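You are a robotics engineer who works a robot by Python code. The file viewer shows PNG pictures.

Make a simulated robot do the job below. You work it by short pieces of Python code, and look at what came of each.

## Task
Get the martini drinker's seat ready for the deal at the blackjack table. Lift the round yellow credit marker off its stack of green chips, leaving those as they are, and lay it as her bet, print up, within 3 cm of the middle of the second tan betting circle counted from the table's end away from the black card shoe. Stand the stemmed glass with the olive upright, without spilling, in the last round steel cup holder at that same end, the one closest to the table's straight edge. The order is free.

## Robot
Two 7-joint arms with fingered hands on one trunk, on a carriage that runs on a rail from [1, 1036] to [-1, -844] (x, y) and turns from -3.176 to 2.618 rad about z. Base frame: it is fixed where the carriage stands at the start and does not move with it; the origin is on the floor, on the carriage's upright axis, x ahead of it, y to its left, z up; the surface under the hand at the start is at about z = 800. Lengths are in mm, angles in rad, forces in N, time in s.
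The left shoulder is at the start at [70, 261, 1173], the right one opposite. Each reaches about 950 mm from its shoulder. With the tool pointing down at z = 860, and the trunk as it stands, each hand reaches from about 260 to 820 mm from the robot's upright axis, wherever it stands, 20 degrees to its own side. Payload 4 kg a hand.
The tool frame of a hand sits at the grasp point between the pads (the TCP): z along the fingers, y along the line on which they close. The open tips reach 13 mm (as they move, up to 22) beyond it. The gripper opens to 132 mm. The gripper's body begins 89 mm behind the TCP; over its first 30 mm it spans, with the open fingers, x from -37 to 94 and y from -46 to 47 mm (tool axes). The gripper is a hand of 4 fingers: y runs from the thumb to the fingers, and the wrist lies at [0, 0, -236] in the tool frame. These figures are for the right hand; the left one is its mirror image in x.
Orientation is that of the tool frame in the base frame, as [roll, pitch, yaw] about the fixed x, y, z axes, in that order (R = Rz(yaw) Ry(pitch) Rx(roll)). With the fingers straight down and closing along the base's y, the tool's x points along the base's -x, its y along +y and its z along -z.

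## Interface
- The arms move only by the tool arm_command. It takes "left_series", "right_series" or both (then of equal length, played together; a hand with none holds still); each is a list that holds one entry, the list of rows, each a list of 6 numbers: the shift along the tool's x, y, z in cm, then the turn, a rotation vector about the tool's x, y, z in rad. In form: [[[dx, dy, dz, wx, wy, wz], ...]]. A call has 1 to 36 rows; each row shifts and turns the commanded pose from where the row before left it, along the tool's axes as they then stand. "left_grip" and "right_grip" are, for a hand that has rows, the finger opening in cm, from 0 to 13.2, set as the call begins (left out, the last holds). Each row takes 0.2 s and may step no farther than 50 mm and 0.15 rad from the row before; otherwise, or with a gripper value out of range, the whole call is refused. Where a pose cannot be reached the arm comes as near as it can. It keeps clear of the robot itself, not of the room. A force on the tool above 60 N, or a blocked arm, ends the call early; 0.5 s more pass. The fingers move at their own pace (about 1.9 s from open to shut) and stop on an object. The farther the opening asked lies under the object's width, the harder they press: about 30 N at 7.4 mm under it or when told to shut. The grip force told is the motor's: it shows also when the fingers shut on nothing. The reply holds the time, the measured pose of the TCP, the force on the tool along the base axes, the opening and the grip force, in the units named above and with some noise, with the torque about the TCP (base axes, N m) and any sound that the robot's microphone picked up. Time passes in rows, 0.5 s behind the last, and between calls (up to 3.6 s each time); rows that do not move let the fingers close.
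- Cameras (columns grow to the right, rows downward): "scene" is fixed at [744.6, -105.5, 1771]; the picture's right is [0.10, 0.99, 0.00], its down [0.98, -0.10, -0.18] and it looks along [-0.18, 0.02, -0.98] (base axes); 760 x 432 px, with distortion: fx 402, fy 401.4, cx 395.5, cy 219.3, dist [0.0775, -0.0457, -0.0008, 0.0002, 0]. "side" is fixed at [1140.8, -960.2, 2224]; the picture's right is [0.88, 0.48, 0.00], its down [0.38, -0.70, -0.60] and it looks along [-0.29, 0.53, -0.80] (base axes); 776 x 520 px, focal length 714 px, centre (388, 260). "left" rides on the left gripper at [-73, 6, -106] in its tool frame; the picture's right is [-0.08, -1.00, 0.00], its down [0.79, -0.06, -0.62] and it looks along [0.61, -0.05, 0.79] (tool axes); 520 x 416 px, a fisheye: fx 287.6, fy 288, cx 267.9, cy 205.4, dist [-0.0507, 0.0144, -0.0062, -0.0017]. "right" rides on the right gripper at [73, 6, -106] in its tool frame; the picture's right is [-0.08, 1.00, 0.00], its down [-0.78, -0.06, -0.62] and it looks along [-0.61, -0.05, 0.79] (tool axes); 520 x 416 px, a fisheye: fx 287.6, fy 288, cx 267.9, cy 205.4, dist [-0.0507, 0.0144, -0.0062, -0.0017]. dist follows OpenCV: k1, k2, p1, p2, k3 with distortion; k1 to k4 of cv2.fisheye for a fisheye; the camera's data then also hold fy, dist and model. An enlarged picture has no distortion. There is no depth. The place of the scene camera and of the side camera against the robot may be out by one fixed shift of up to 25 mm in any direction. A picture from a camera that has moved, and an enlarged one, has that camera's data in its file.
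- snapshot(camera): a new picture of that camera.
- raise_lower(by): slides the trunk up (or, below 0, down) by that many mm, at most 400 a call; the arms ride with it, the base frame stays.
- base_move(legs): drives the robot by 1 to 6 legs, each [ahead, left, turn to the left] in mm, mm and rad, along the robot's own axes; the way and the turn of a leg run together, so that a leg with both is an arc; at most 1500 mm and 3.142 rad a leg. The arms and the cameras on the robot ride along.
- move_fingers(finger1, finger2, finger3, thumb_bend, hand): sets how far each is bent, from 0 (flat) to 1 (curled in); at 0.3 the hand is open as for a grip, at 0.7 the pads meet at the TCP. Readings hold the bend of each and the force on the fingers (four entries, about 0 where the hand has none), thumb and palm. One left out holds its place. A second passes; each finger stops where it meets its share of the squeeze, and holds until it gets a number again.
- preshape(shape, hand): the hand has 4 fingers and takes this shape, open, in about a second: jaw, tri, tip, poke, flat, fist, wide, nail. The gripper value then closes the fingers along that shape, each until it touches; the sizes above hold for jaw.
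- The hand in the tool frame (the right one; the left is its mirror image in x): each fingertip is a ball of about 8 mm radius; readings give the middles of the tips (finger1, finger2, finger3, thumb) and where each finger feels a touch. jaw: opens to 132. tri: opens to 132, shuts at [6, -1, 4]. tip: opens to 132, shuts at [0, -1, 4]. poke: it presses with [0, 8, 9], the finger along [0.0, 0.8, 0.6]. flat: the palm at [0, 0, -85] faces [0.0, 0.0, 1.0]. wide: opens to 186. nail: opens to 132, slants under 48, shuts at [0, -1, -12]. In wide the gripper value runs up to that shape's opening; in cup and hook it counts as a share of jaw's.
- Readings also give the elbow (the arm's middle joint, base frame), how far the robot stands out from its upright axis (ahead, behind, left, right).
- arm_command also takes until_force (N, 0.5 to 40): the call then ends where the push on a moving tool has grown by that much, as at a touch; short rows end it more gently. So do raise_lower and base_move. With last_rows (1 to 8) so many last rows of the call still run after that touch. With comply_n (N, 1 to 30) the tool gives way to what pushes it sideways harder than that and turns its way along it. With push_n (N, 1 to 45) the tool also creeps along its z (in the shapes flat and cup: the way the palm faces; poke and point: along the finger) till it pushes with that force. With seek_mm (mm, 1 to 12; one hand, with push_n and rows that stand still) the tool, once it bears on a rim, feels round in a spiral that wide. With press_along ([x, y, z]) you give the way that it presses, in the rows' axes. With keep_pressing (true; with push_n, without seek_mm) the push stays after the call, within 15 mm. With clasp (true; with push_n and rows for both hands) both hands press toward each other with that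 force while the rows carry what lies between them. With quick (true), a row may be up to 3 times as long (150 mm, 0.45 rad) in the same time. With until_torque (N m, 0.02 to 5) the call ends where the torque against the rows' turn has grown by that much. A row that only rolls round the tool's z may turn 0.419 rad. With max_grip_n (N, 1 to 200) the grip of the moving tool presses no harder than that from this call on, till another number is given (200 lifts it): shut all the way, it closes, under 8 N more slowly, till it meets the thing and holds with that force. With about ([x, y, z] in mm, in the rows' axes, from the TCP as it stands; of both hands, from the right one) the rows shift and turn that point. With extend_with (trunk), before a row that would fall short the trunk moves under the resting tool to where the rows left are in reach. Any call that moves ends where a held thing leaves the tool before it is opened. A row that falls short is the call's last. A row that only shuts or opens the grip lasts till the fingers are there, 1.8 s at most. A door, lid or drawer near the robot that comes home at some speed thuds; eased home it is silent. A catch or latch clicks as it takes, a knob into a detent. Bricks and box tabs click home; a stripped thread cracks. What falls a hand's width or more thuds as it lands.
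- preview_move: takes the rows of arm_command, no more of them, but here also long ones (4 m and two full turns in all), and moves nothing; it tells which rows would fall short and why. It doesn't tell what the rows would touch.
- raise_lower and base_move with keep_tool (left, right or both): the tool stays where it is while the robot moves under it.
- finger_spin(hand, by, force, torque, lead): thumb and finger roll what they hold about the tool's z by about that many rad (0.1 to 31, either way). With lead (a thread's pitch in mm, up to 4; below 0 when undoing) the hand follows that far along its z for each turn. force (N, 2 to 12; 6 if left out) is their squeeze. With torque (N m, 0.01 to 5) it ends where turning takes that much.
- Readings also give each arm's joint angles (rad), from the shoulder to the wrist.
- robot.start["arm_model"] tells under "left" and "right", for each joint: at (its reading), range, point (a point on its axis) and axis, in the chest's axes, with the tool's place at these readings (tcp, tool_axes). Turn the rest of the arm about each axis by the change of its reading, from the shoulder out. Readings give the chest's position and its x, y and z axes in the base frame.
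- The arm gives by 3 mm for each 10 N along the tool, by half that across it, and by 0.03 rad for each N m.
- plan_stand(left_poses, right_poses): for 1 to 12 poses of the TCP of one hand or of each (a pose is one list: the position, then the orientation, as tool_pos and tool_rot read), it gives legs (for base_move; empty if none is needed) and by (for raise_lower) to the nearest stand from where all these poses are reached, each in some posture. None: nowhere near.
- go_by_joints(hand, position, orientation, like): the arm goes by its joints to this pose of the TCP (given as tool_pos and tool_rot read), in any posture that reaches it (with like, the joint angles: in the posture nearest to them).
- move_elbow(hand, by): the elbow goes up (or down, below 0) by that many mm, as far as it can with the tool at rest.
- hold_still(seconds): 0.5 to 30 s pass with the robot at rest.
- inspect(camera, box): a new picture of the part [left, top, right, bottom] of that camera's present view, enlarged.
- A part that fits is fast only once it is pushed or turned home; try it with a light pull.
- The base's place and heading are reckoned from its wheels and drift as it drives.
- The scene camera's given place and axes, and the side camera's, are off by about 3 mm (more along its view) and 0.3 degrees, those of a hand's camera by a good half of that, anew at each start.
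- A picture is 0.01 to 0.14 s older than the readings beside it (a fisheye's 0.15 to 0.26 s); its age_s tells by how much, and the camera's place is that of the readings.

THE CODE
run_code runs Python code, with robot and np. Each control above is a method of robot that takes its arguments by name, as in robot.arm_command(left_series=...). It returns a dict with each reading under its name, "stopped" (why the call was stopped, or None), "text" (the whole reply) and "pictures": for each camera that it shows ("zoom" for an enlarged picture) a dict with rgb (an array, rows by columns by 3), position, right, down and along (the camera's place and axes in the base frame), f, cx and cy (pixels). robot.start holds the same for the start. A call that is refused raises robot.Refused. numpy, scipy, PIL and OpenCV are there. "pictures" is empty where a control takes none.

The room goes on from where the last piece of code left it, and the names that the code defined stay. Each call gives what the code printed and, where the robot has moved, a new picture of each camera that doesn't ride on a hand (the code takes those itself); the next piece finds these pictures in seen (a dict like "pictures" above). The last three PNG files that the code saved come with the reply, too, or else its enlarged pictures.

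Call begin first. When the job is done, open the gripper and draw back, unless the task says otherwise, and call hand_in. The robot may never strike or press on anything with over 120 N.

Request:
begin()

```text
The code runs in /workdir/runs/start0.
time_s: 0.0
left_tool_pos: [536.8, 153.0, 1075.7]
left_tool_rot: [3.141, -0.001, 3.141]
left_wrist_force: [0.2, -1.2, -0.6]
left_moment: [-0.03, 0.01, 0.02]
left_gripper_width: 131.9
left_grasp_force: 0.0
left_shape: jaw
left_bend: [0.3, 0.3, 0.3, 0.3]
left_finger forces: [0.0, 0.0, 0.1, 0.1, 0.0, 0.0]
left_fingertips: [[-23.0, 74.2, 5.6], [0.0, 73.6, 5.4], [22.7, 74.6, 5.4], [0.2, -76.0, 4.4]]
left_joint angles: [1.772, 0.59, -1.482, 1.56, -1.403, 1.772, -0.576]
left_elbow: [390.3, 442.8, 1238.1]
right_tool_pos: [573.9, -348.7, 1104.6]
right_tool_rot: [3.141, 0.0, 3.141]
right_wrist_force: [-0.5, 0.4, 1.2]
right_moment: [0.03, 0.01, 0.01]
right_gripper_width: 131.7
right_grasp_force: 0.1
right_shape: jaw
right_bend: [0.3, 0.3, 0.3, 0.3]
right_finger forces: [0.0, 0.0, 0.0, 0.0, 0.0, 0.0]
right_fingertips: [[23.1, 74.0, 4.7], [0.4, 73.8, 5.3], [-24.3, 74.2, 4.8], [-0.1, -74.7, 3.4]]
right_joint angles: [1.639, 0.871, -1.185, 1.396, -1.604, 2.011, 2.096]
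right_elbow: [332.8, -528.5, 1205.2]
trunk travel left (down, up): [-650.0, 290.0]
robot x, y, heading: [2.9, -0.3, 0.003]
stands out: [660.0, 218.0, 1246.0, 1054.0]
chest position: [0.9, -0.2, 1172.4]
chest axes: [[1.0, 0.0, 0.0], [0.0, 1.0, 0.0], [0.0, 0.0, 1.0]]
at 0 s; pictures: scene, side
```

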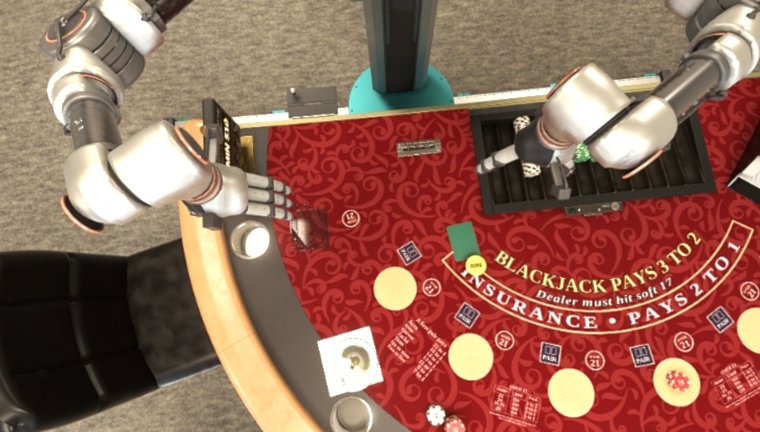

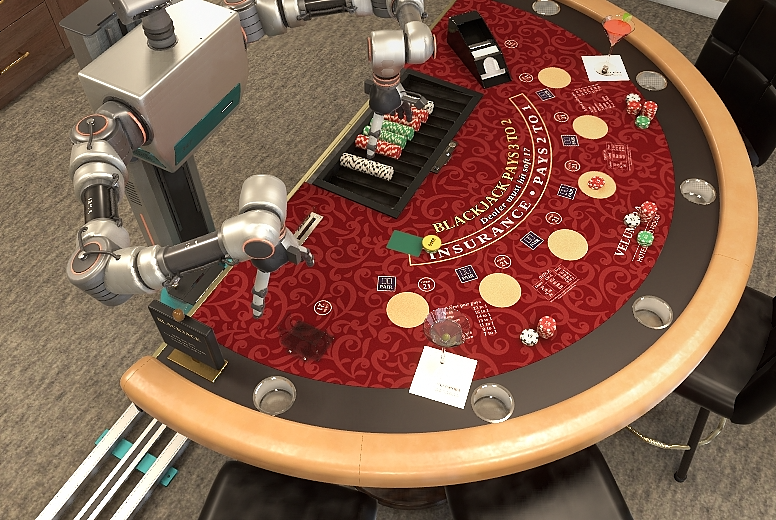

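```python
import numpy as np, cv2, json
from PIL import Image
print(robot.start.keys())
print(json.dumps(robot.start['arm_model'], default=lambda o: np.asarray(o).tolist()))
for k,v in robot.start['pictures'].items():
    print(k,{a:b for a,b in v.items() if a!='rgb'})
def save(p,name,scale=1):
    im=Image.fromarray(np.asarray(p['rgb'] if isinstance(p,dict) else p).astype(np.uint8))
    if scale!=1: im=im.resize((int(im.width*scale),int(im.height*scale)),Image.LANCZOS)
    im.save(name)
z1=robot.inspect(camera='side',box=[380,280,540,440])['pictures']['zoom']; save(z1,'z1.png')
z2=robot.inspect(camera='side',box=[380,200,480,280])['pictures']['zoom']; save(z2,'z2.png')
z3=robot.inspect(camera='side',box=[140,270,380,440])['pictures']['zoom']; save(z3,'z3.png')
print({a:b for a,b in z1.items() if a!='rgb'}, z1['rgb'].shape)
```

```text
dict_keys(['stopped', 'text', 'time_s', 'left_tool_pos', 'left_tool_rot', 'left_wrist_force', 'left_moment', 'left_gripper_width', 'left_grasp_force', 'left_shape', 'left_bend', 'left_finger forces', 'left_fingertips', 'left_joint angles', 'left_elbow', 'right_tool_pos', 'right_tool_rot', 'right_wrist_force', 'right_moment', 'right_gripper_width', 'right_grasp_force', 'right_shape', 'right_bend', 'right_finger forces', 'right_fingertips', 'right_joint angles', 'right_elbow', 'trunk travel left (down, up)', 'robot x, y, heading', 'stands out', 'chest position', 'chest axes', 'pictures', 'arm_model'])
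{"left": {"at": [1.77203, 0.58975, -1.48231, 1.5598, -1.40307, 1.77116, -0.57526], "range": [[-1.15192, 2.96706], [-0.40143, 2.56563], [-2.56563, 2.56563], [0.03491, 2.51327], [-2.86234, 2.86234], [-2.00713, 2.00713], [-3.00197, 3.00197]], "point": [[70.0, 187.9, 0.0], [70.0, 261.0, 0.0], [161.0, 323.2, 18.6], [389.9, 442.3, 68.1], [471.7, 373.1, 94.3], [537.4, 153.2, 139.0], [537.4, 153.2, 84.0]], "axis": [[0.0, -1.0, 0.0], [-0.1998, 0.0, 0.9798], [-0.8143, -0.5561, -0.1661], [0.2472, -0.0734, -0.9662], [-0.5341, 0.8217, -0.1991], [0.8384, 0.5451, 0.0004], [-0.0004, -0.0002, 1.0]], "slides": [false, false, false, false, false, false, false], "tcp": [537.5, 153.3, -97.4], "tool_axes": [[-1.0, -0.0013, -0.0004], [-0.0013, 1.0, 0.0002], [0.0004, 0.0002, -1.0]]}, "right": {"at": [1.63956, 0.87092, -1.18508, 1.39557, -1.60448, 2.00992, 2.09666], "range": [[-1.15192, 2.96706], [-0.40143, 2.56563], [-2.56563, 2.56563], [0.03491, 2.51327], [-2.86234, 2.86234], [-2.00713, 2.00713], [-3.00197, 3.00197]], "point": [[70.0, -188.0, 0.0], [70.0, -261.1, 0.0], [141.8, -346.6, 4.9], [330.8, -527.4, 29.7], [429.7, -506.2, 73.7], [573.0, -348.1, 169.3], [573.0, -348.1, 114.3]], "axis": [[0.0, -1.0, 0.0], [0.0686, 0.0, -0.9976], [0.6426, -0.7649, 0.0442], [-0.3507, -0.2424, 0.9046], [0.7828, 0.4543, 0.4252], [-0.502, 0.8649, -0.0001], [0.0001, 0.0, -1.0]], "slides": [false, false, false, false, false, false, false], "tcp": [573.1, -348.1, -67.1], "tool_axes": [[-1.0, 0.0, -0.0001], [0.0, 1.0, 0.0], [0.0001, 0.0, -1.0]]}}
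scene {'position': array([ 744.6, -105.5, 1771. ]), 'right': array([0.1009, 0.9949, 0.    ]), 'down': array([ 0.9783, -0.0992, -0.1818]), 'along': array([-0.1809,  0.0183, -0.9833]), 'f': 402.0, 'cx': 395.5, 'cy': 219.3, 'fy': 401.4, 'dist': array([ 0.0775, -0.0457, -0.0008,  0.0002,  0.    ]), 'model': 'radial', 'age_s': 0.07}
right {'position': array([ 499.4, -342.3, 1211.9]), 'right': array([ 7.670e-02,  9.971e-01, -3.000e-04]), 'down': array([ 0.7848, -0.0602,  0.6168]), 'along': array([ 0.615 , -0.0476, -0.7871]), 'f': 287.6, 'cx': 267.9, 'cy': 205.4, 'fy': 288.0, 'dist': array([-0.0507,  0.0144, -0.0062, -0.0017]), 'model': 'fisheye', 'age_s': 0.248}
left {'position': array([ 609.2,  158.6, 1182.9]), 'right': array([ 7.930e-02, -9.969e-01, -2.000e-04]), 'down': array([-0.7856, -0.0627,  0.6156]), 'along': array([-0.6136, -0.0486, -0.7881]), 'f': 287.6, 'cx': 267.9, 'cy': 205.4, 'fy': 288.0, 'dist': array([-0.0507,  0.0144, -0.0062, -0.0017]), 'model': 'fisheye', 'age_s': 0.194}
side {'position': array([1140.8, -960.2, 2224. ]), 'right': array([0.8798, 0.4754, 0.    ]), 'down': array([ 0.3786, -0.7006, -0.6048]), 'along': array([-0.2876,  0.5321, -0.7963]), 'f': 714.3, 'cx': 388.0, 'cy': 260.0, 'age_s': 0.075}
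{'position': array([1140.8, -960.2, 2224. ]), 'right': array([0.8798, 0.4754, 0.    ]), 'down': array([ 0.3786, -0.7006, -0.6048]), 'along': array([-0.2876,  0.5321, -0.7963]), 'f': 2321.6, 'cx': 154.0, 'cy': -65.0, 'age_s': 0.075} (520, 776, 3)
at 0 s; pictures: z1.png, z2.png, z3.png
```

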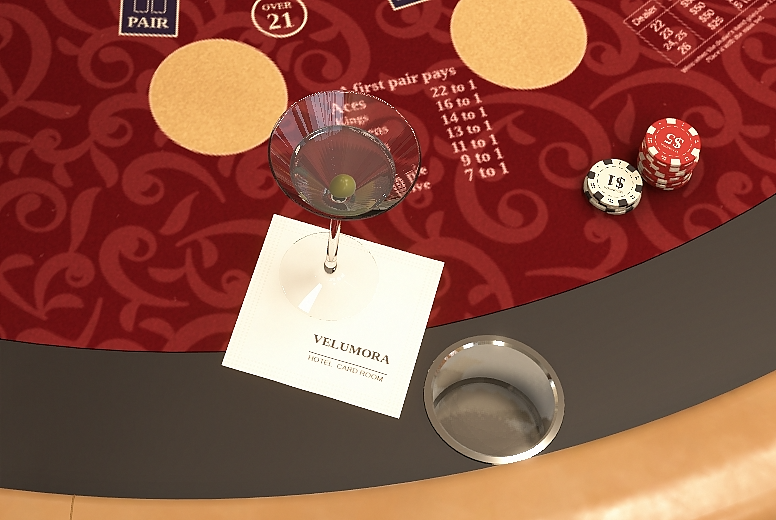

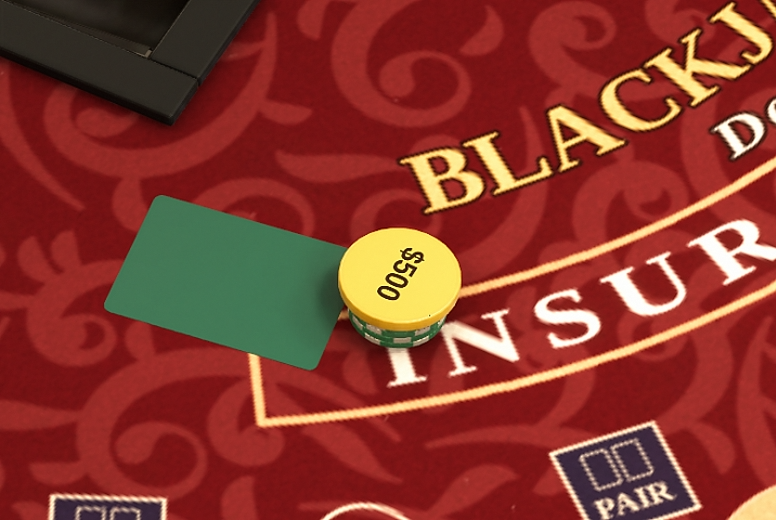

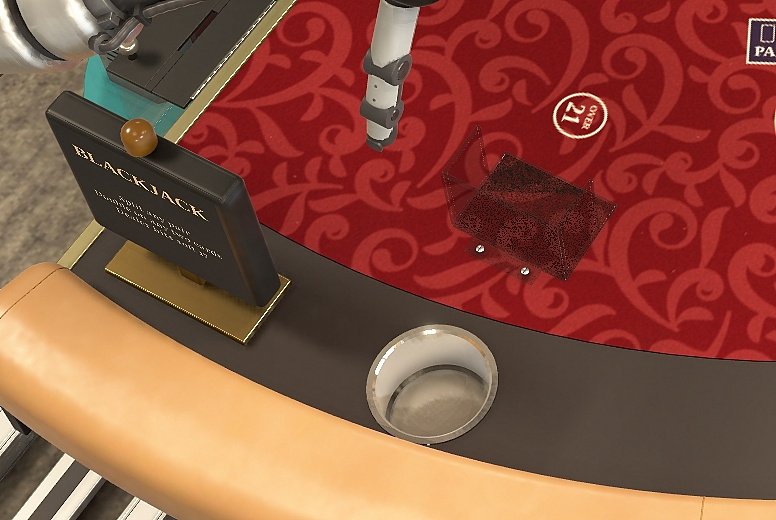

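```python
S1=robot.inspect(camera='scene',box=[290,300,420,430])['pictures']['zoom']; save(S1,'z1.png')
S2=robot.inspect(camera='scene',box=[420,215,540,295])['pictures']['zoom']; save(S2,'z2.png')
S3=robot.inspect(camera='scene',box=[170,150,370,300])['pictures']['zoom']; save(S3,'z3.png')
for s in (S1,S2,S3): print({a:b for a,b in s.items() if a!='rgb'}, s['rgb'].shape)
```

```text
{'position': array([ 744.6, -105.5, 1771. ]), 'right': array([0.1009, 0.9949, 0.    ]), 'down': array([ 0.9783, -0.0992, -0.1818]), 'along': array([-0.1809,  0.0183, -0.9833]), 'f': 1370.3, 'cx': 516.8, 'cy': -273.7, 'age_s': 0.07} (434, 760, 3)
{'position': array([ 744.6, -105.5, 1771. ]), 'right': array([0.1009, 0.9949, 0.    ]), 'down': array([ 0.9783, -0.0992, -0.1818]), 'along': array([-0.1809,  0.0183, -0.9833]), 'f': 2184.1, 'cx': -75.5, 'cy': 23.4, 'age_s': 0.07} (434, 760, 3)
{'position': array([ 744.6, -105.5, 1771. ]), 'right': array([0.1009, 0.9949, 0.    ]), 'down': array([ 0.9783, -0.0992, -0.1818]), 'along': array([-0.1809,  0.0183, -0.9833]), 'f': 1165.8, 'cx': 737.6, 'cy': 200.5, 'age_s': 0.07} (434, 760, 3)
at 0 s; pictures: z1.png, z2.png, z3.png
```

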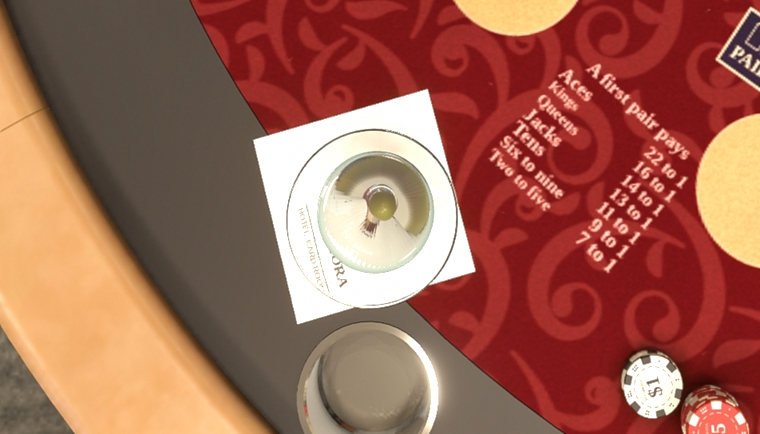

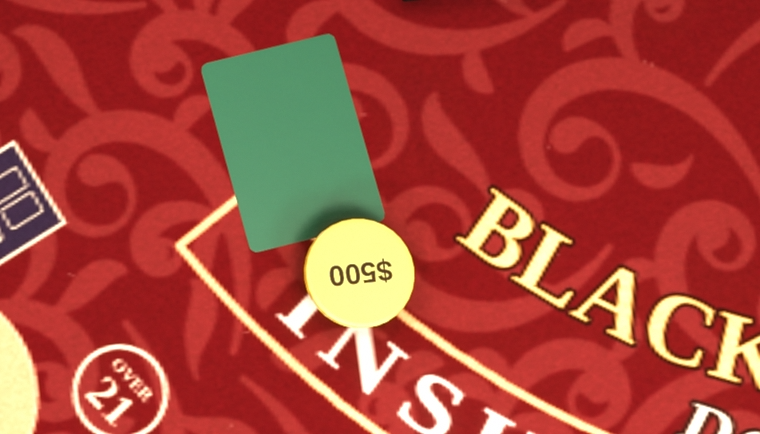

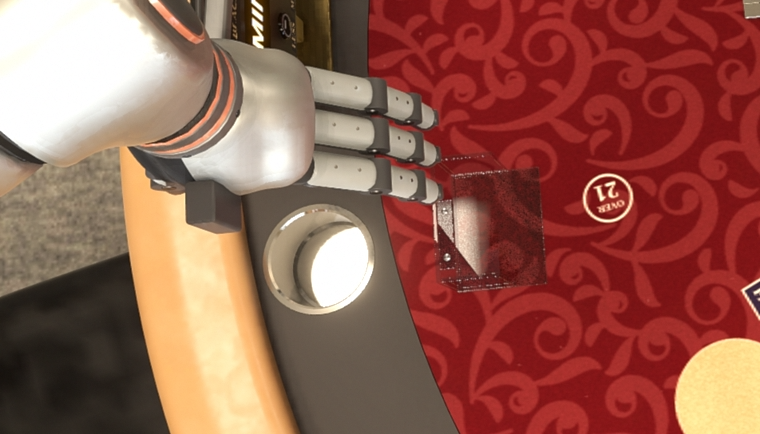

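```python
R0=robot.snapshot(camera='right')['pictures']['right']; save(R0,'r.png',2)
L0=robot.snapshot(camera='left')['pictures']['left']; save(L0,'l.png',2)
save(robot.start['pictures']['side'],'side.png',2)
```

```text
at 0 s; pictures: r.png, l.png, side.png
```

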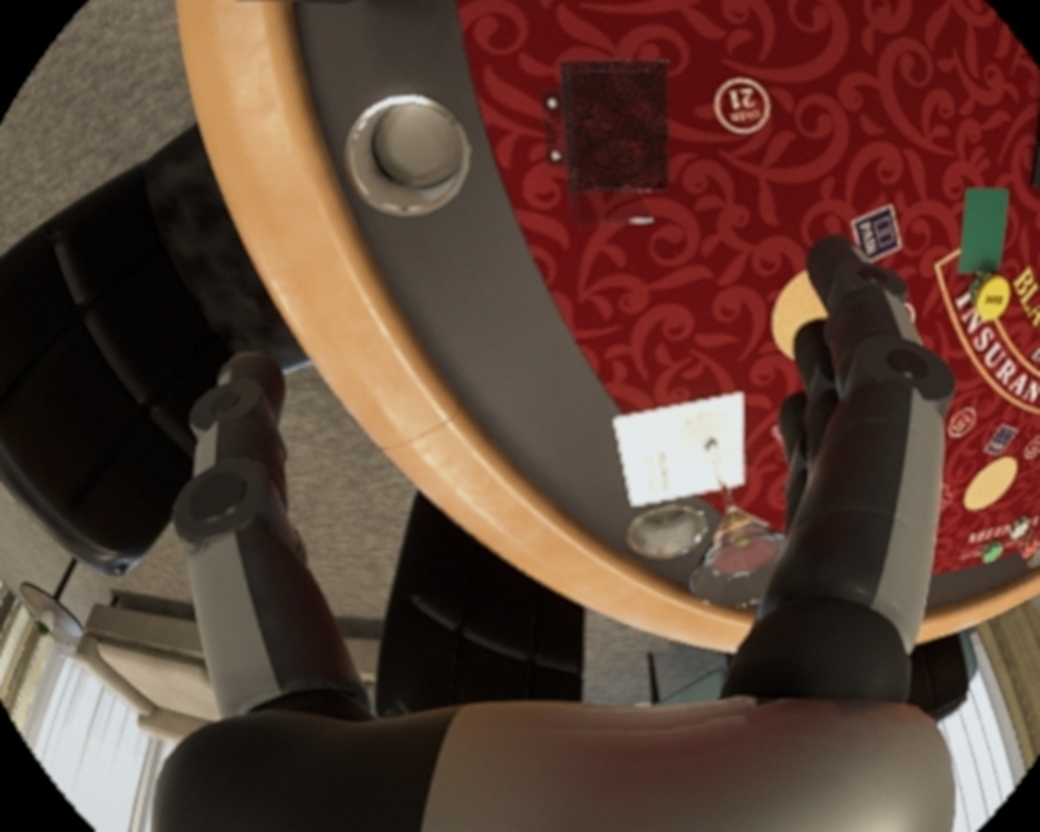

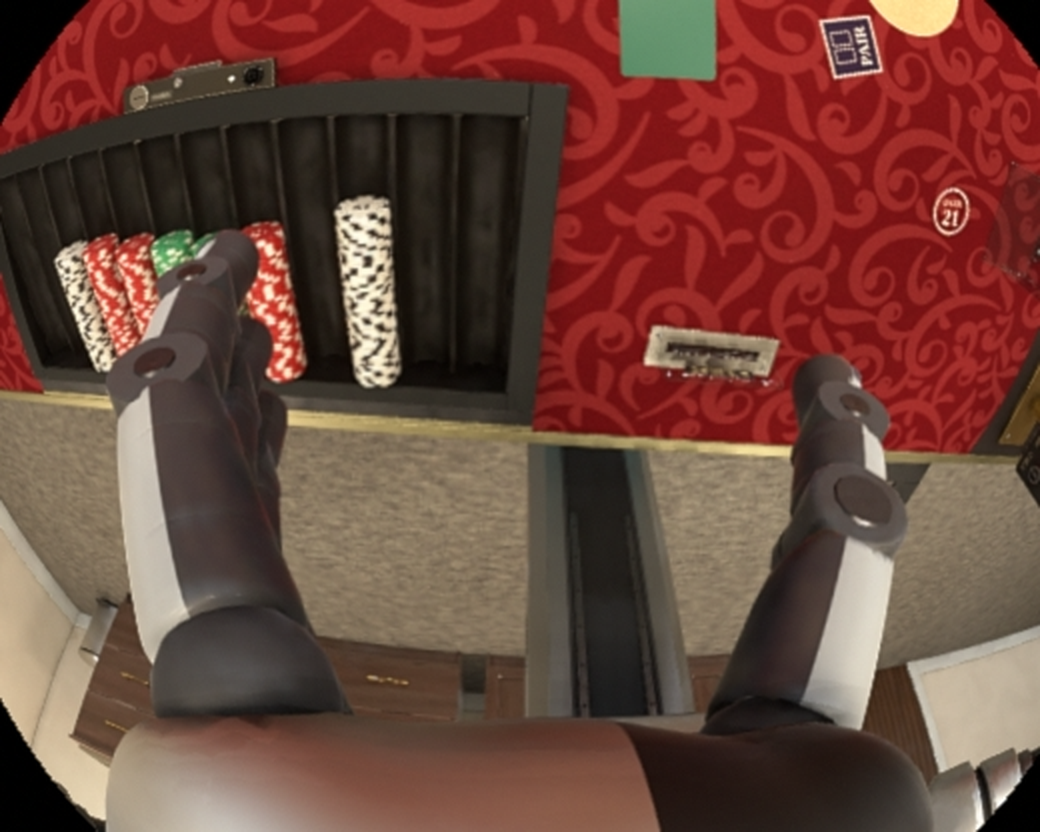

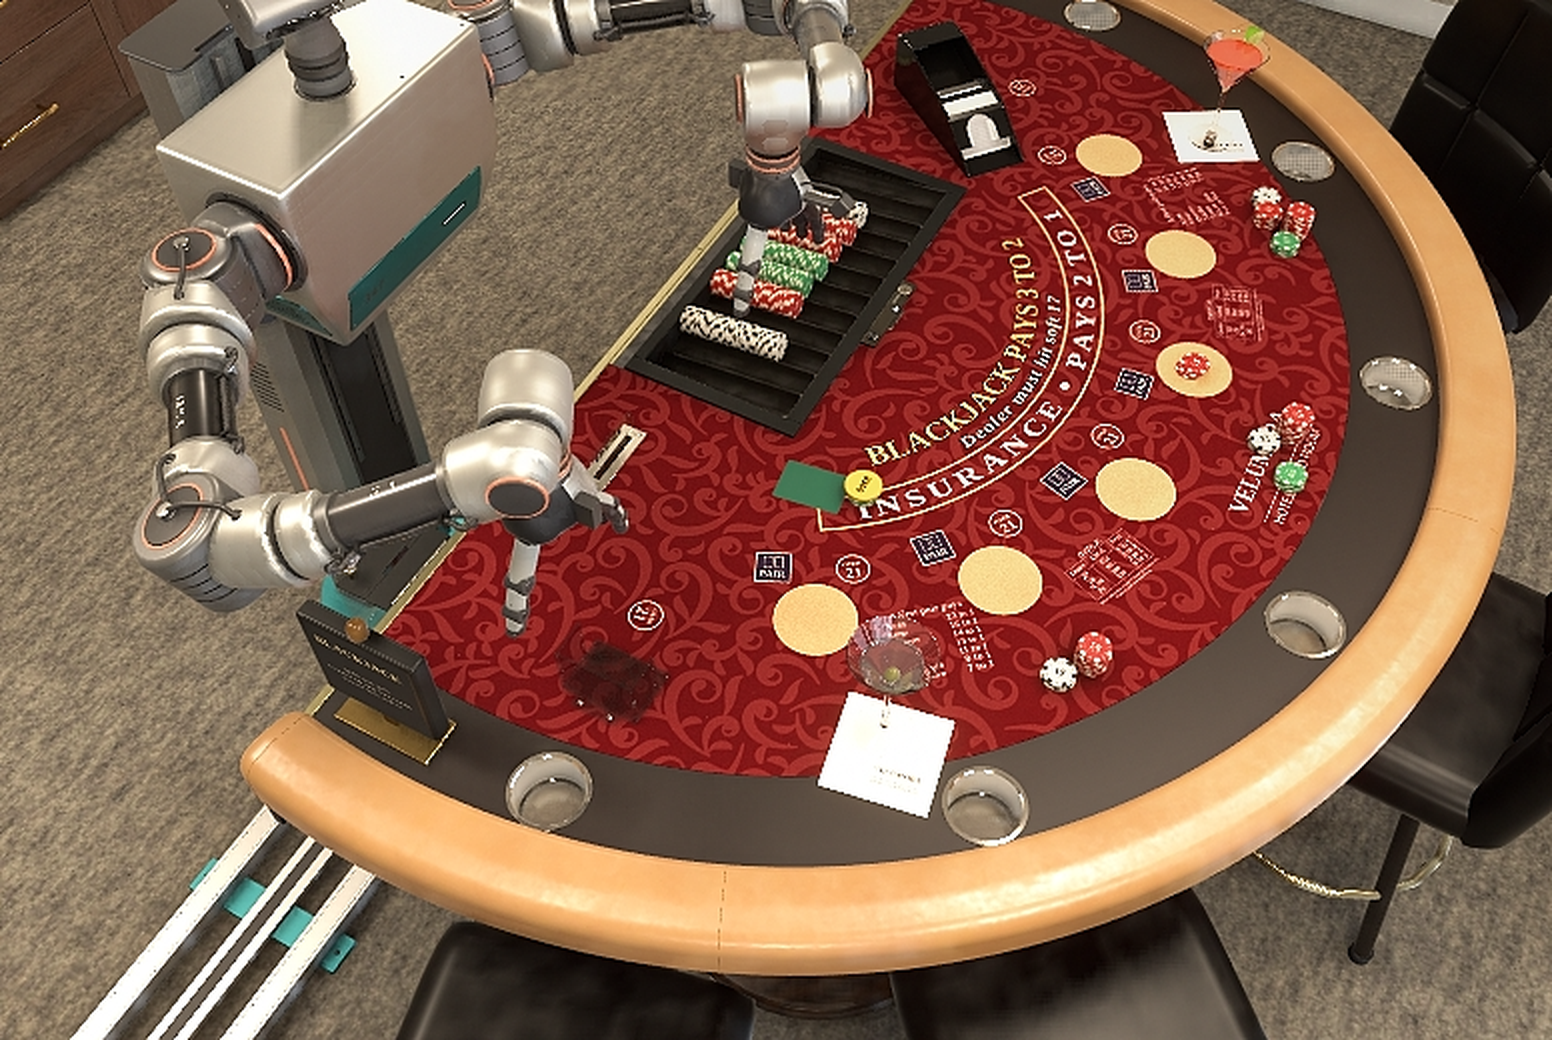

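```python
from scipy.spatial.transform import Rotation as Rot
from scipy.optimize import least_squares
def Rcam(p): 
    R=np.array([p['right'],p['down'],p['along']],float)
    U,_,Vt=np.linalg.svd(R); return U@Vt
def Kmat(p): return np.array([[p['f'],0,p['cx']],[0,p.get('fy',p['f']),p['cy']],[0,0,1]],float)
def ray(p,u,v):
    K=Kmat(p); m=p.get('model')
    pt=np.array([[[u,v]]],float)
    if m=='fisheye': x,y=cv2.fisheye.undistortPoints(pt,K,np.array(p['dist'],float))[0,0]
    elif m=='radial': x,y=cv2.undistortPoints(pt,K,np.array(p['dist'],float))[0,0]
    else: x,y=(u-K[0,2])/K[0,0],(v-K[1,2])/K[1,1]
    d=Rcam(p).T@np.array([x,y,1.]); return np.array(p['position'],float),d/np.linalg.norm(d)
def proj(p,X):
    X=np.atleast_2d(np.array(X,float)); c=(X-np.array(p['position']))@Rcam(p).T
    K=Kmat(p); m=p.get('model')
    if m=='fisheye':
        r=np.hypot(c[:,0],c[:,1]); th=np.arctan2(r,c[:,2]); k=p['dist']
        td=th*(1+k[0]*th**2+k[1]*th**4+k[2]*th**6+k[3]*th**8)
        xy=c[:,:2]*(td/np.maximum(r,1e-9))[:,None]
    elif m=='radial':
        return cv2.projectPoints(c.reshape(-1,1,3),np.zeros(3),np.zeros(3),K,np.array(p['dist'],float))[0].reshape(-1,2)
    else: xy=c[:,:2]/c[:,2:]
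    return xy*[K[0,0],K[1,1]]+[K[0,2],K[1,2]]
def onz(p,u,v,z):
    o,d=ray(p,u,v); return o+d*(z-o[2])/d[2]
def tri(*obs):
    A=np.zeros((3,3));b=np.zeros(3);rs=[ray(*o) for o in obs]
    for o,d in rs:
        M=np.eye(3)-np.outer(d,d);A+=M;b+=M@o
    X=np.linalg.solve(A,b)
    return X.round(1),[round(float(np.linalg.norm(np.cross(X-o,d))),1) for o,d in rs]
np.set_printoptions(precision=3,suppress=True)
SC=robot.start['pictures']['scene']; SD=robot.start['pictures']['side']
print('marker',tri((z2,400,276),(S2,360,273)))
print('card c1',tri((z2,158,193),(S2,332,33)))
print('card c2',tri((z2,103,309),(S2,200,66)))
print('card c3',tri((z2,318,372),(S2,250,253)))
print('circle1',tri((SD,407.5,310),(SC,395,288)))
print('circle2',tri((SD,500,290),(SC,470,356)))
print('over21',tri((z3,580,116),(S3,608,198)))
print('holder',tri((z3,432,384),(S3,319,259)))
print('holder2',tri((z1,494,400),(S1,368,392)))
print('rim',tri((z1,345,154),(S1,372,218)))
print('olive',tri((z1,343,186),(S1,381,205)))
print('napkin',tri((z1,274,214),(S1,428,90)),tri((z1,222,365),(S1,254,140)),tri((z1,400,418),(S1,298,323)),tri((z1,444,262),(S1,475,271)))
print('with hand cam')
print('over21',tri((R0,371,53),(L0,476,105.5)), tri((R0,371,53),(S3,608,198)))
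print('pair',tri((R0,438,116),(L0,425.5,23.5)), tri((SD,386.5,284),(SC,408.5,252)))
print('card',tri((R0,483,94.5),(L0,358,40)),tri((R0,504,94.5),(L0,310.5,38)))
```

```text
marker (array([697.8,  93.3, 800.4]), [0.6, 0.6])
card c1 (array([586.8,  99.5, 781.2]), [0.9, 0.9])
card c2 (array([595.6,  37.1, 780.7]), [0.7, 0.7])
card c3 (array([683.7,  49.5, 780.1]), [1.6, 1.6])
circle1 (array([ 731.5, -105.1,  777.9]), [0.6, 0.6])
circle2 (array([904.8,  54. , 779. ]), [1.1, 1.1])
over21 (array([ 549.3, -198.2,  779.9]), [0.5, 0.5])
holder (array([ 577.5, -448.1,  781.8]), [0.4, 0.4])
holder2 (array([1008.9, -232.9,  776.3]), [1.3, 1.3])
rim (array([ 871. , -202. ,  942.7]), [0.4, 0.4])
olive (array([ 871.1, -200.5,  900.7]), [1.1, 1.1])
napkin (array([ 814.1, -175.1,  779.9]), [0.1, 0.1]) (array([ 835.7, -298.6,  779.9]), [0.4, 0.4]) (array([ 959. , -276.6,  779.6]), [0.8, 0.8]) (array([ 937. , -153.6,  781. ]), [0.3, 0.3])
with hand cam
over21 (array([ 551.3, -196. ,  800. ]), [1.3, 1.3]) (array([ 552.7, -196.4,  800.1]), [0.1, 0.1])
pair (array([650.9, -60.9, 797.5]), [0.3, 0.3]) (array([649.1, -62.6, 778.6]), [2.1, 2.1])
card (array([597.5,  38.1, 800.2]), [0.9, 0.9]) (array([588.7, 101.5, 798.7]), [1.0, 1.0])
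at 0 s; pictures: none, as the robot has not moved
```

```python
g1=robot.inspect(camera='side',box=[400,300,500,390])['pictures']['zoom']; save(g1,'z1.png',1.5)
h1=robot.inspect(camera='side',box=[235,365,315,425])['pictures']['zoom']; save(h1,'z2.png',1.5)
hd=robot.inspect(camera='side',box=[200,200,350,330])['pictures']['zoom']; save(hd,'z3.png',1.5)
for s in (g1,h1,hd): print({a:b for a,b in s.items() if a in('f','cx','cy')}, s['rgb'].shape)
```

```text
{'f': 4127.3, 'cx': 29.8, 'cy': -231.1} (520, 776, 3)
{'f': 6191.0, 'cx': 1367.3, 'cy': -910.0} (520, 776, 3)
{'f': 2857.4, 'cx': 840.0, 'cy': 240.0} (520, 776, 3)
at 0 s; pictures: z1.png, z2.png, z3.png
```

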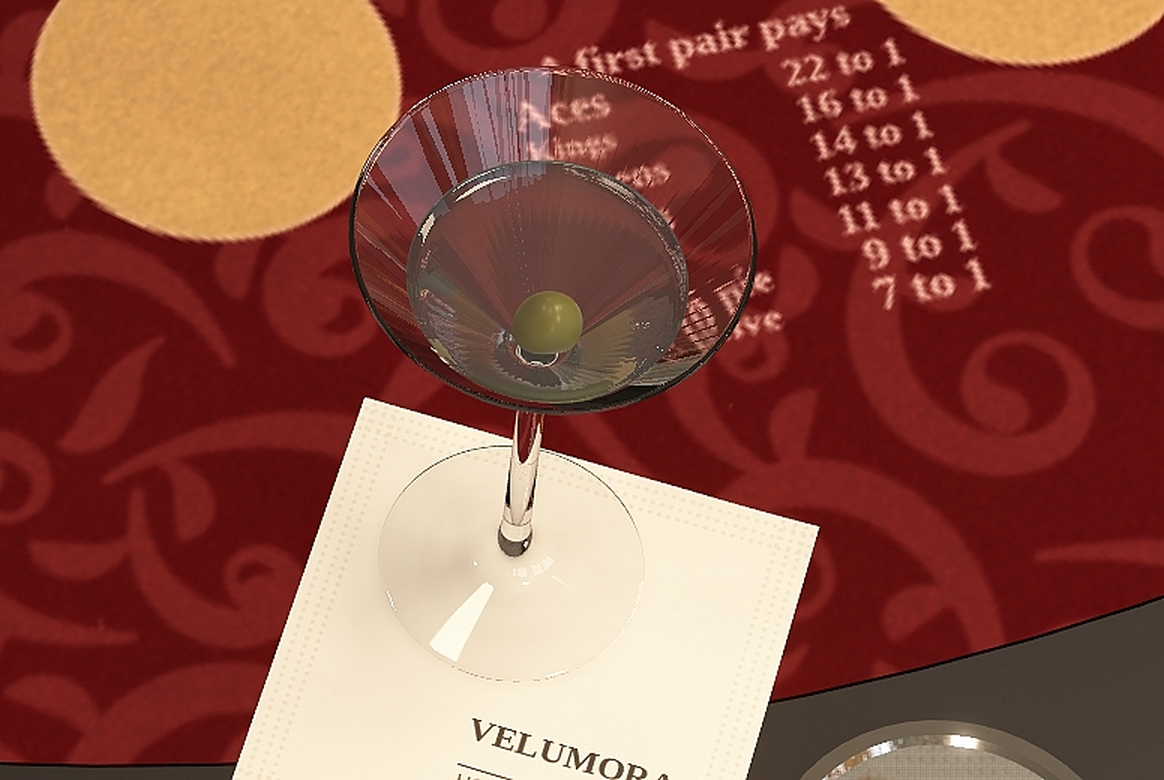

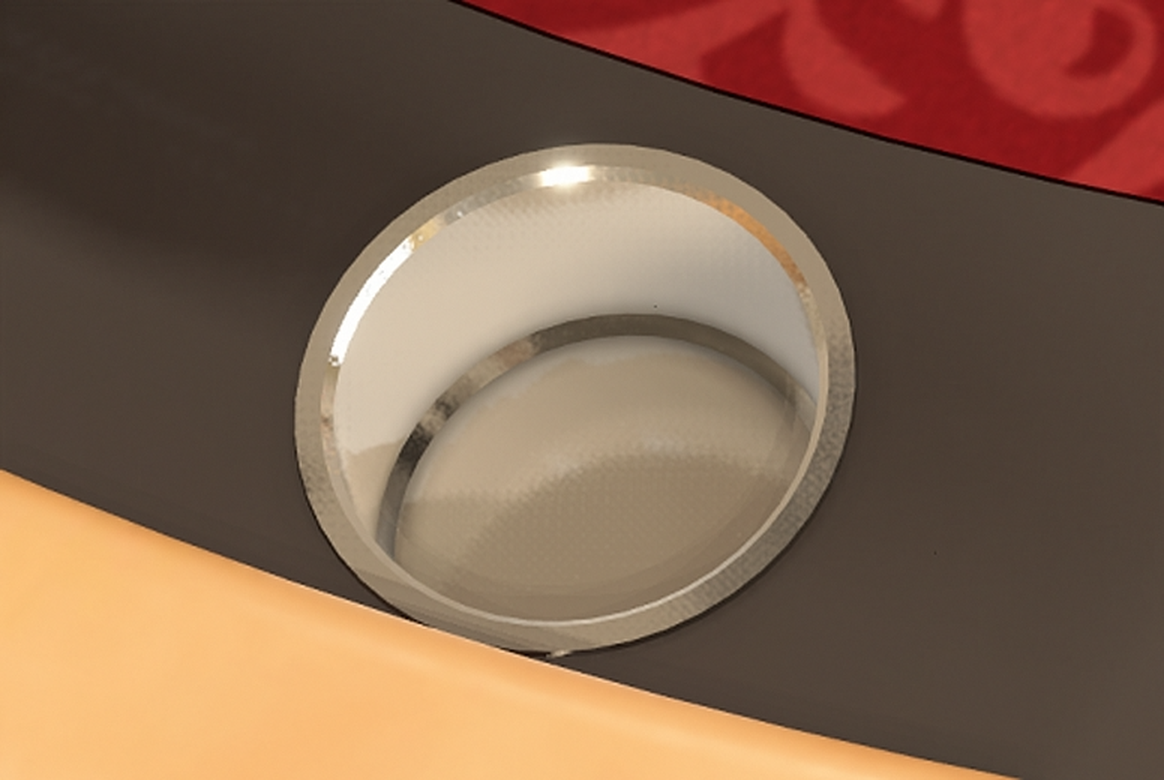

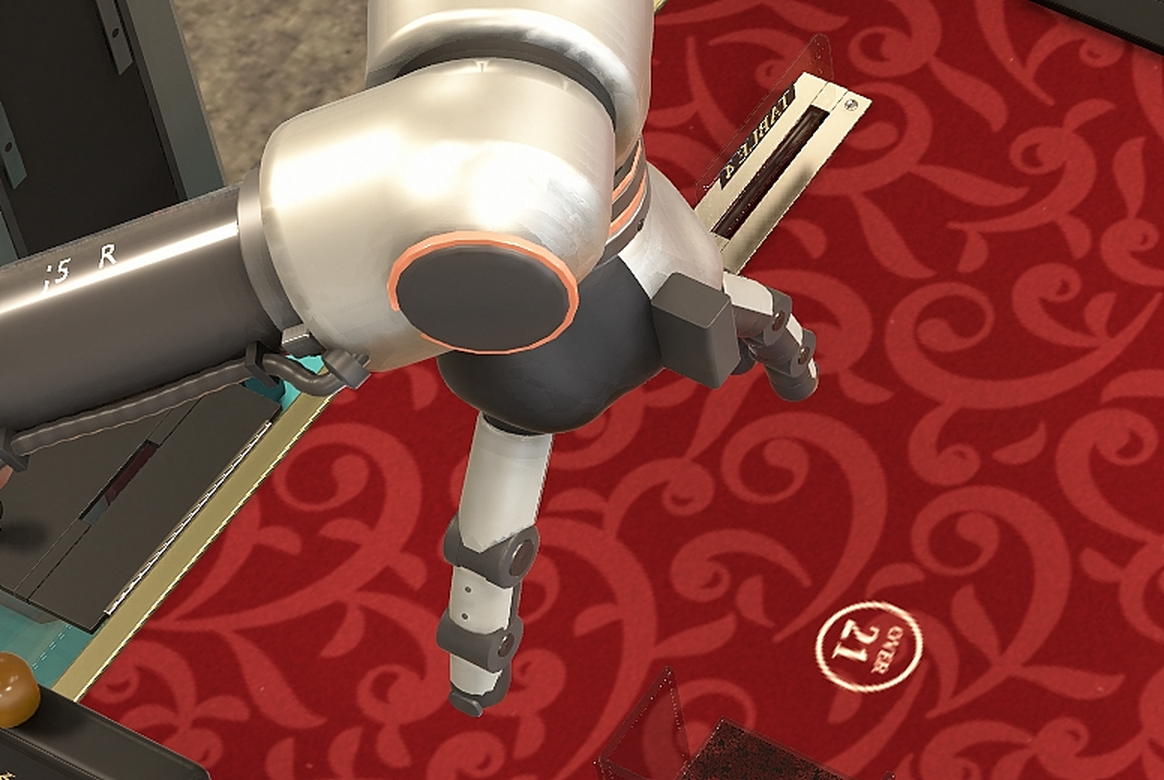

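```python
SH=np.array([2,1.5,20.])
def shifted(p):
    q=dict(p); q['position']=np.array(p['position'])+SH; return q
def fitc(p,pts,z,s=1):
    P=np.array([onz(p,u/s,v/s,z)[:2] for u,v in pts])
    r=least_squares(lambda a:np.hypot(*(P-a[:2]).T)-a[2],[*P.mean(0),30])
    return r.x.round(1),np.abs(r.fun).max().round(2)
G=shifted(g1);H=shifted(h1)
print('rim',fitc(G,[(349,232),(545,65),(758,245),(555,415),(400,118),(700,122),(410,362),(700,362)],963,1.5))
print('rim scene',fitc(shifted(S1),[(286,218),(458,218),(372,129),(372,307)],963))
print('foot',fitc(G,[(378,563),(508,445),(645,570),(515,681)],802,1.5))
for z in(935,940,945):print('liq',z,fitc(G,[(408,280),(545,160),(689,283),(548,402)],z,1.5))
print('holder outer',fitc(H,[(295,420),(600,143),(855,375),(560,655),(400,215),(770,205),(770,560)],802,1.5))
print('holder inner',fitc(H,[(335,410),(595,183),(818,380),(555,620),(420,245),(750,235),(740,545)],800,1.5))
for z in (740,745,750,755,760): print('floor',z,fitc(H,[(394,545),(420,460),(480,390),(550,349),(630,335),(720,350),(790,400)],z,1.5),fitc(H,[(376,540),(400,450),(465,370),(535,327),(625,313),(730,330),(810,385)],z+3,1.5))
print('marker',fitc(shifted(S2),[(305,273),(414,273),(360,218),(360,328)],820.4),fitc(shifted(z2),[(338,276),(462,276),(400,228),(400,324)],820.4))
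Z2=shifted(z2)
for z in (812,814,815,816,817): print(z,proj(Z2,[[699.8+24.3*np.cos(a),94.8+24.3*np.sin(a),z] for a in [-1.15]]))
print('table edge',onz(shifted(SC),300,122,800),onz(shifted(SC),460,108,800))
print('sign top',tri((shifted(SD),150,301),(shifted(SC),203,100)), tri((shifted(z3),138,137),(shifted(SC),208,131)))
print('tray', onz(shifted(S3),455,172,800),onz(shifted(S3),540,170,800),onz(shifted(S3),545,284,800),onz(shifted(S3),458,290,800), tri((shifted(z3),477,124),(shifted(S3),487,155)))
print('rail seam',tri((shifted(z1),72,497),(shifted(S1),47,108)))
```

```text
rim (array([ 872.9, -200.3,   49.6]), np.float64(0.91))
rim scene (array([ 872. , -200.6,   49.2]), np.float64(0.32))
foot (array([ 872.8, -200.8,   35.1]), np.float64(0.01))
liq 935 (array([ 871.5, -195.5,   34.7]), np.float64(0.1))
liq 940 (array([ 872.6, -198.4,   34.6]), np.float64(0.1))
liq 945 (array([ 873.6, -201.4,   34.5]), np.float64(0.1))
holder outer (array([ 579.6, -446.2,   47.5]), np.float64(0.43))
holder inner (array([ 579.4, -445.8,   41. ]), np.float64(0.32))
floor 740 (array([ 576.9, -443.2,   38.7]), np.float64(0.18)) (array([ 576.9, -442.9,   41.8]), np.float64(0.55))
floor 745 (array([ 578.8, -444.9,   38.6]), np.float64(0.17)) (array([ 578.8, -444.6,   41.7]), np.float64(0.55))
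floor 750 (array([ 580.7, -446.6,   38.4]), np.float64(0.17)) (array([ 580.7, -446.4,   41.5]), np.float64(0.55))
floor 755 (array([ 582.6, -448.3,   38.3]), np.float64(0.17)) (array([ 582.6, -448.1,   41.4]), np.float64(0.55))
floor 760 (array([ 584.4, -450. ,   38.2]), np.float64(0.17)) (array([ 584.5, -449.8,   41.2]), np.float64(0.55))
marker (array([699.1,  94.3,  24.2]), np.float64(0.07)) (array([700.3,  95.3,  24.2]), np.float64(0.11))
812 [[394.901 337.858]]
814 [[395.147 334.713]]
815 [[395.27  333.138]]
816 [[395.394 331.562]]
817 [[395.517 329.984]]
table edge [ 282.845 -306.732  800.   ] [285.886 112.576 800.   ]
sign top (array([ 309.7, -460.6, 1002.4]), [1.7, 1.7]) (array([ 376. , -455.9,  993.4]), [0.1, 0.1])
tray [ 514.499 -327.153  800.   ] [ 520.175 -253.591  800.   ] [ 619.798 -256.327  800.   ] [ 617.439 -330.469  800.   ] (array([ 522.3, -282.5,  882.4]), [0.2, 0.2])
rail seam (array([ 799.7, -434.8,  816. ]), [0.8, 0.8])
at 0 s; pictures: none, as the robot has not moved
```

```python
def Rm(rpy): return Rot.from_euler('xyz',rpy).as_matrix()
def Rdown(yaw): return Rot.from_euler('z',yaw).as_matrix()@np.diag([-1.,1,-1])   # yaw 0: tool y along base y
def rpy(R): return Rot.from_matrix(R).as_euler('xyz').tolist()
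ST={'r':robot.start}
def upd(r): ST['r']=r; return r
def pose(h='right'):
    r=ST['r']; return np.array(r[h+'_tool_pos'],float),Rm(r[h+'_tool_rot'])
def show(r=None,h='right',more=()):
    r=r or ST['r']
    print('t',r['time_s'],'stopped',r['stopped'],'pos',r[h+'_tool_pos'],'rot',r[h+'_tool_rot'],'F',r[h+'_wrist_force'],'M',r[h+'_moment'],'w',r[h+'_gripper_width'],'g',r[h+'_grasp_force'])
    for m in more: print('  ',m,r.get(h+'_'+m,r.get(m)))
def rows_to(p0,R0,p1,R1,step=25,ang=0.1,n=None,ease=False):
    p1=np.array(p1,float); rv=Rot.from_matrix(R0.T@R1).as_rotvec()
    k=1.6 if ease else 1
    n=n or int(max(1,np.ceil(k*np.linalg.norm(p1-p0)/step),np.ceil(k*np.linalg.norm(rv)/ang)))
    s=np.linspace(0,1,n+1)
    if ease: s=(1-np.cos(np.pi*s))/2
    rows=[]
    for a,b in zip(s[:-1],s[1:]):
        R=R0@Rot.from_rotvec(rv*a).as_matrix()
        rows.append([*(R.T@((p1-p0)*(b-a))/10),*(rv*(b-a))])
    return [[float(x) for x in r] for r in rows]
def goto(p1,R1=None,h='right',step=25,ang=0.1,ease=False,n=None,grip=None,**kw):
    p0,R0=pose(h)
    if R1 is None: R1=R0
    rows=rows_to(p0,R0,p1,R1,step,ang,n,ease)
    for i in range(0,len(rows),36):
        a={h+'_series':[rows[i:i+36]]}
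        if grip is not None: a[h+'_grip']=grip
        r=upd(robot.arm_command(**a,**kw))
        if r['stopped']: break
    return r
poses=[[700,95,817,*rpy(Rdown(0.5))],[907,55,805,*rpy(Rdown(0.5))],[873,-200,950,*rpy(Rdown(0.3))],[873,-200,1030,*rpy(Rdown(0.3))],[580,-446,895,*rpy(Rdown(0))]]
r=robot.plan_stand(right_poses=poses); print(r['text'])
for sh in ('tri','tip','nail','jaw'):
    r=upd(robot.preshape(shape=sh,hand='right'))
    print(sh,r['right_fingertips'],r['right_bend'],r['right_gripper_width'])
    r=upd(robot.arm_command(right_series=[[[0]*6]],right_grip=4.8))
    print(sh,r['right_fingertips'],r['right_bend'],r['right_gripper_width'])
    if sh!='nail':
        save(robot.snapshot(camera='right')['pictures']['right'],sh+'.png',1.5)
print(r['text'])
```

```text
legs: [[0.0, 0.0, 1.047]]
by: 0.0
tri [[23.1, 74.0, 4.7], [0.4, 73.8, 5.3], [-22.3, 99.9, -9.1], [-0.9, -75.8, 3.3]] [0.3, 0.3, 0.06, 0.28] 131.8
tri [[22.4, 31.9, 5.2], [-0.5, 31.9, 5.4], [-22.7, 101.8, -10.6], [0.8, -32.7, 3.7]] [0.56, 0.56, 0.02, 0.56] 46.8
tip [[23.2, 96.3, -7.0], [-0.7, 73.7, 5.6], [-23.4, 99.2, -10.0], [-0.1, -70.2, 5.2]] [0.08, 0.31, 0.02, 0.33] 126.8
tip [[22.8, 99.8, -10.2], [0.3, 30.7, 4.2], [-23.4, 99.2, -10.0], [0.1, -33.2, 2.3]] [0.02, 0.56, 0.03, 0.55] 48.2
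nail [[22.7, 101.3, -11.1], [0.3, 72.7, 4.8], [-22.8, 103.8, -11.6], [0.2, -72.0, 4.9]] [0.01, 0.31, 0.01, 0.32] 131.4
nail [[23.0, 100.0, -10.4], [0.4, 31.5, -11.5], [-22.4, 101.0, -11.8], [0.1, -32.8, -11.6]] [0.03, 0.6, 0.03, 0.42] 47.6
jaw [[23.2, 73.3, 7.1], [-0.4, 69.6, 5.8], [-23.3, 75.2, 4.6], [-0.3, -74.6, 3.8]] [0.28, 0.32, 0.29, 0.31] 131.0
jaw [[22.7, 31.7, 5.3], [-0.5, 31.5, 5.2], [-23.5, 30.4, 5.0], [-0.1, -32.9, 3.3]] [0.56, 0.56, 0.56, 0.55] 47.9
time_s: 13.7
left_tool_pos: [536.8, 153.0, 1075.7]
left_tool_rot: [3.141, -0.001, 3.141]
left_wrist_force: [0.0, -0.8, -0.3]
left_mean force: [0.01, 0.02, -0.1]
left_moment: [0.01, 0.03, -0.02]
left_gripper_width: 131.9
left_grasp_force: 0.0
left_shape: jaw
left_bend: [0.3, 0.3, 0.3, 0.3]
left_finger forces: [0.0, 0.0, 0.1, 0.1, 0.0, 0.0]
left_fingertips: [[-23.0, 74.2, 5.6], [0.0, 73.6, 5.4], [22.7, 74.6, 5.4], [0.2, -76.0, 4.4]]
left_joint angles: [1.772, 0.59, -1.482, 1.56, -1.403, 1.772, -0.576]
left_elbow: [390.3, 442.8, 1238.1]
right_tool_pos: [574.0, -348.8, 1104.6]
right_tool_rot: [3.141, 0.0, 3.141]
right_wrist_force: [0.2, 0.4, -0.7]
right_mean force: [-0.09, -0.06, 0.0]
right_moment: [-0.01, 0.0, -0.01]
right_gripper_width: 47.9
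right_grasp_force: 0.0
right_shape: jaw
right_bend: [0.56, 0.56, 0.56, 0.55]
right_finger forces: [0.0, 0.0, 0.1, 0.0, 0.0, 0.0]
right_fingertips: [[22.7, 31.7, 5.3], [-0.5, 31.5, 5.2], [-23.5, 30.4, 5.0], [-0.1, -32.9, 3.3]]
right_joint angles: [1.639, 0.871, -1.185, 1.396, -1.604, 2.011, 2.096]
right_elbow: [332.8, -528.5, 1205.2]
right joints allow a turn about the tool's z of: [0.873, -5.061]
trunk travel left (down, up): [-650.0, 290.0]
robot x, y, heading: [2.9, -0.3, 0.003]
stands out: [660.0, 219.0, 1246.0, 1054.0]
chest position: [0.9, -0.2, 1172.4]
chest axes: [[1.0, 0.0, 0.0], [0.0, 1.0, 0.0], [0.0, 0.0, 1.0]]
at 14 s; pictures: scene, side, tri.png, tip.png, jaw.png
```

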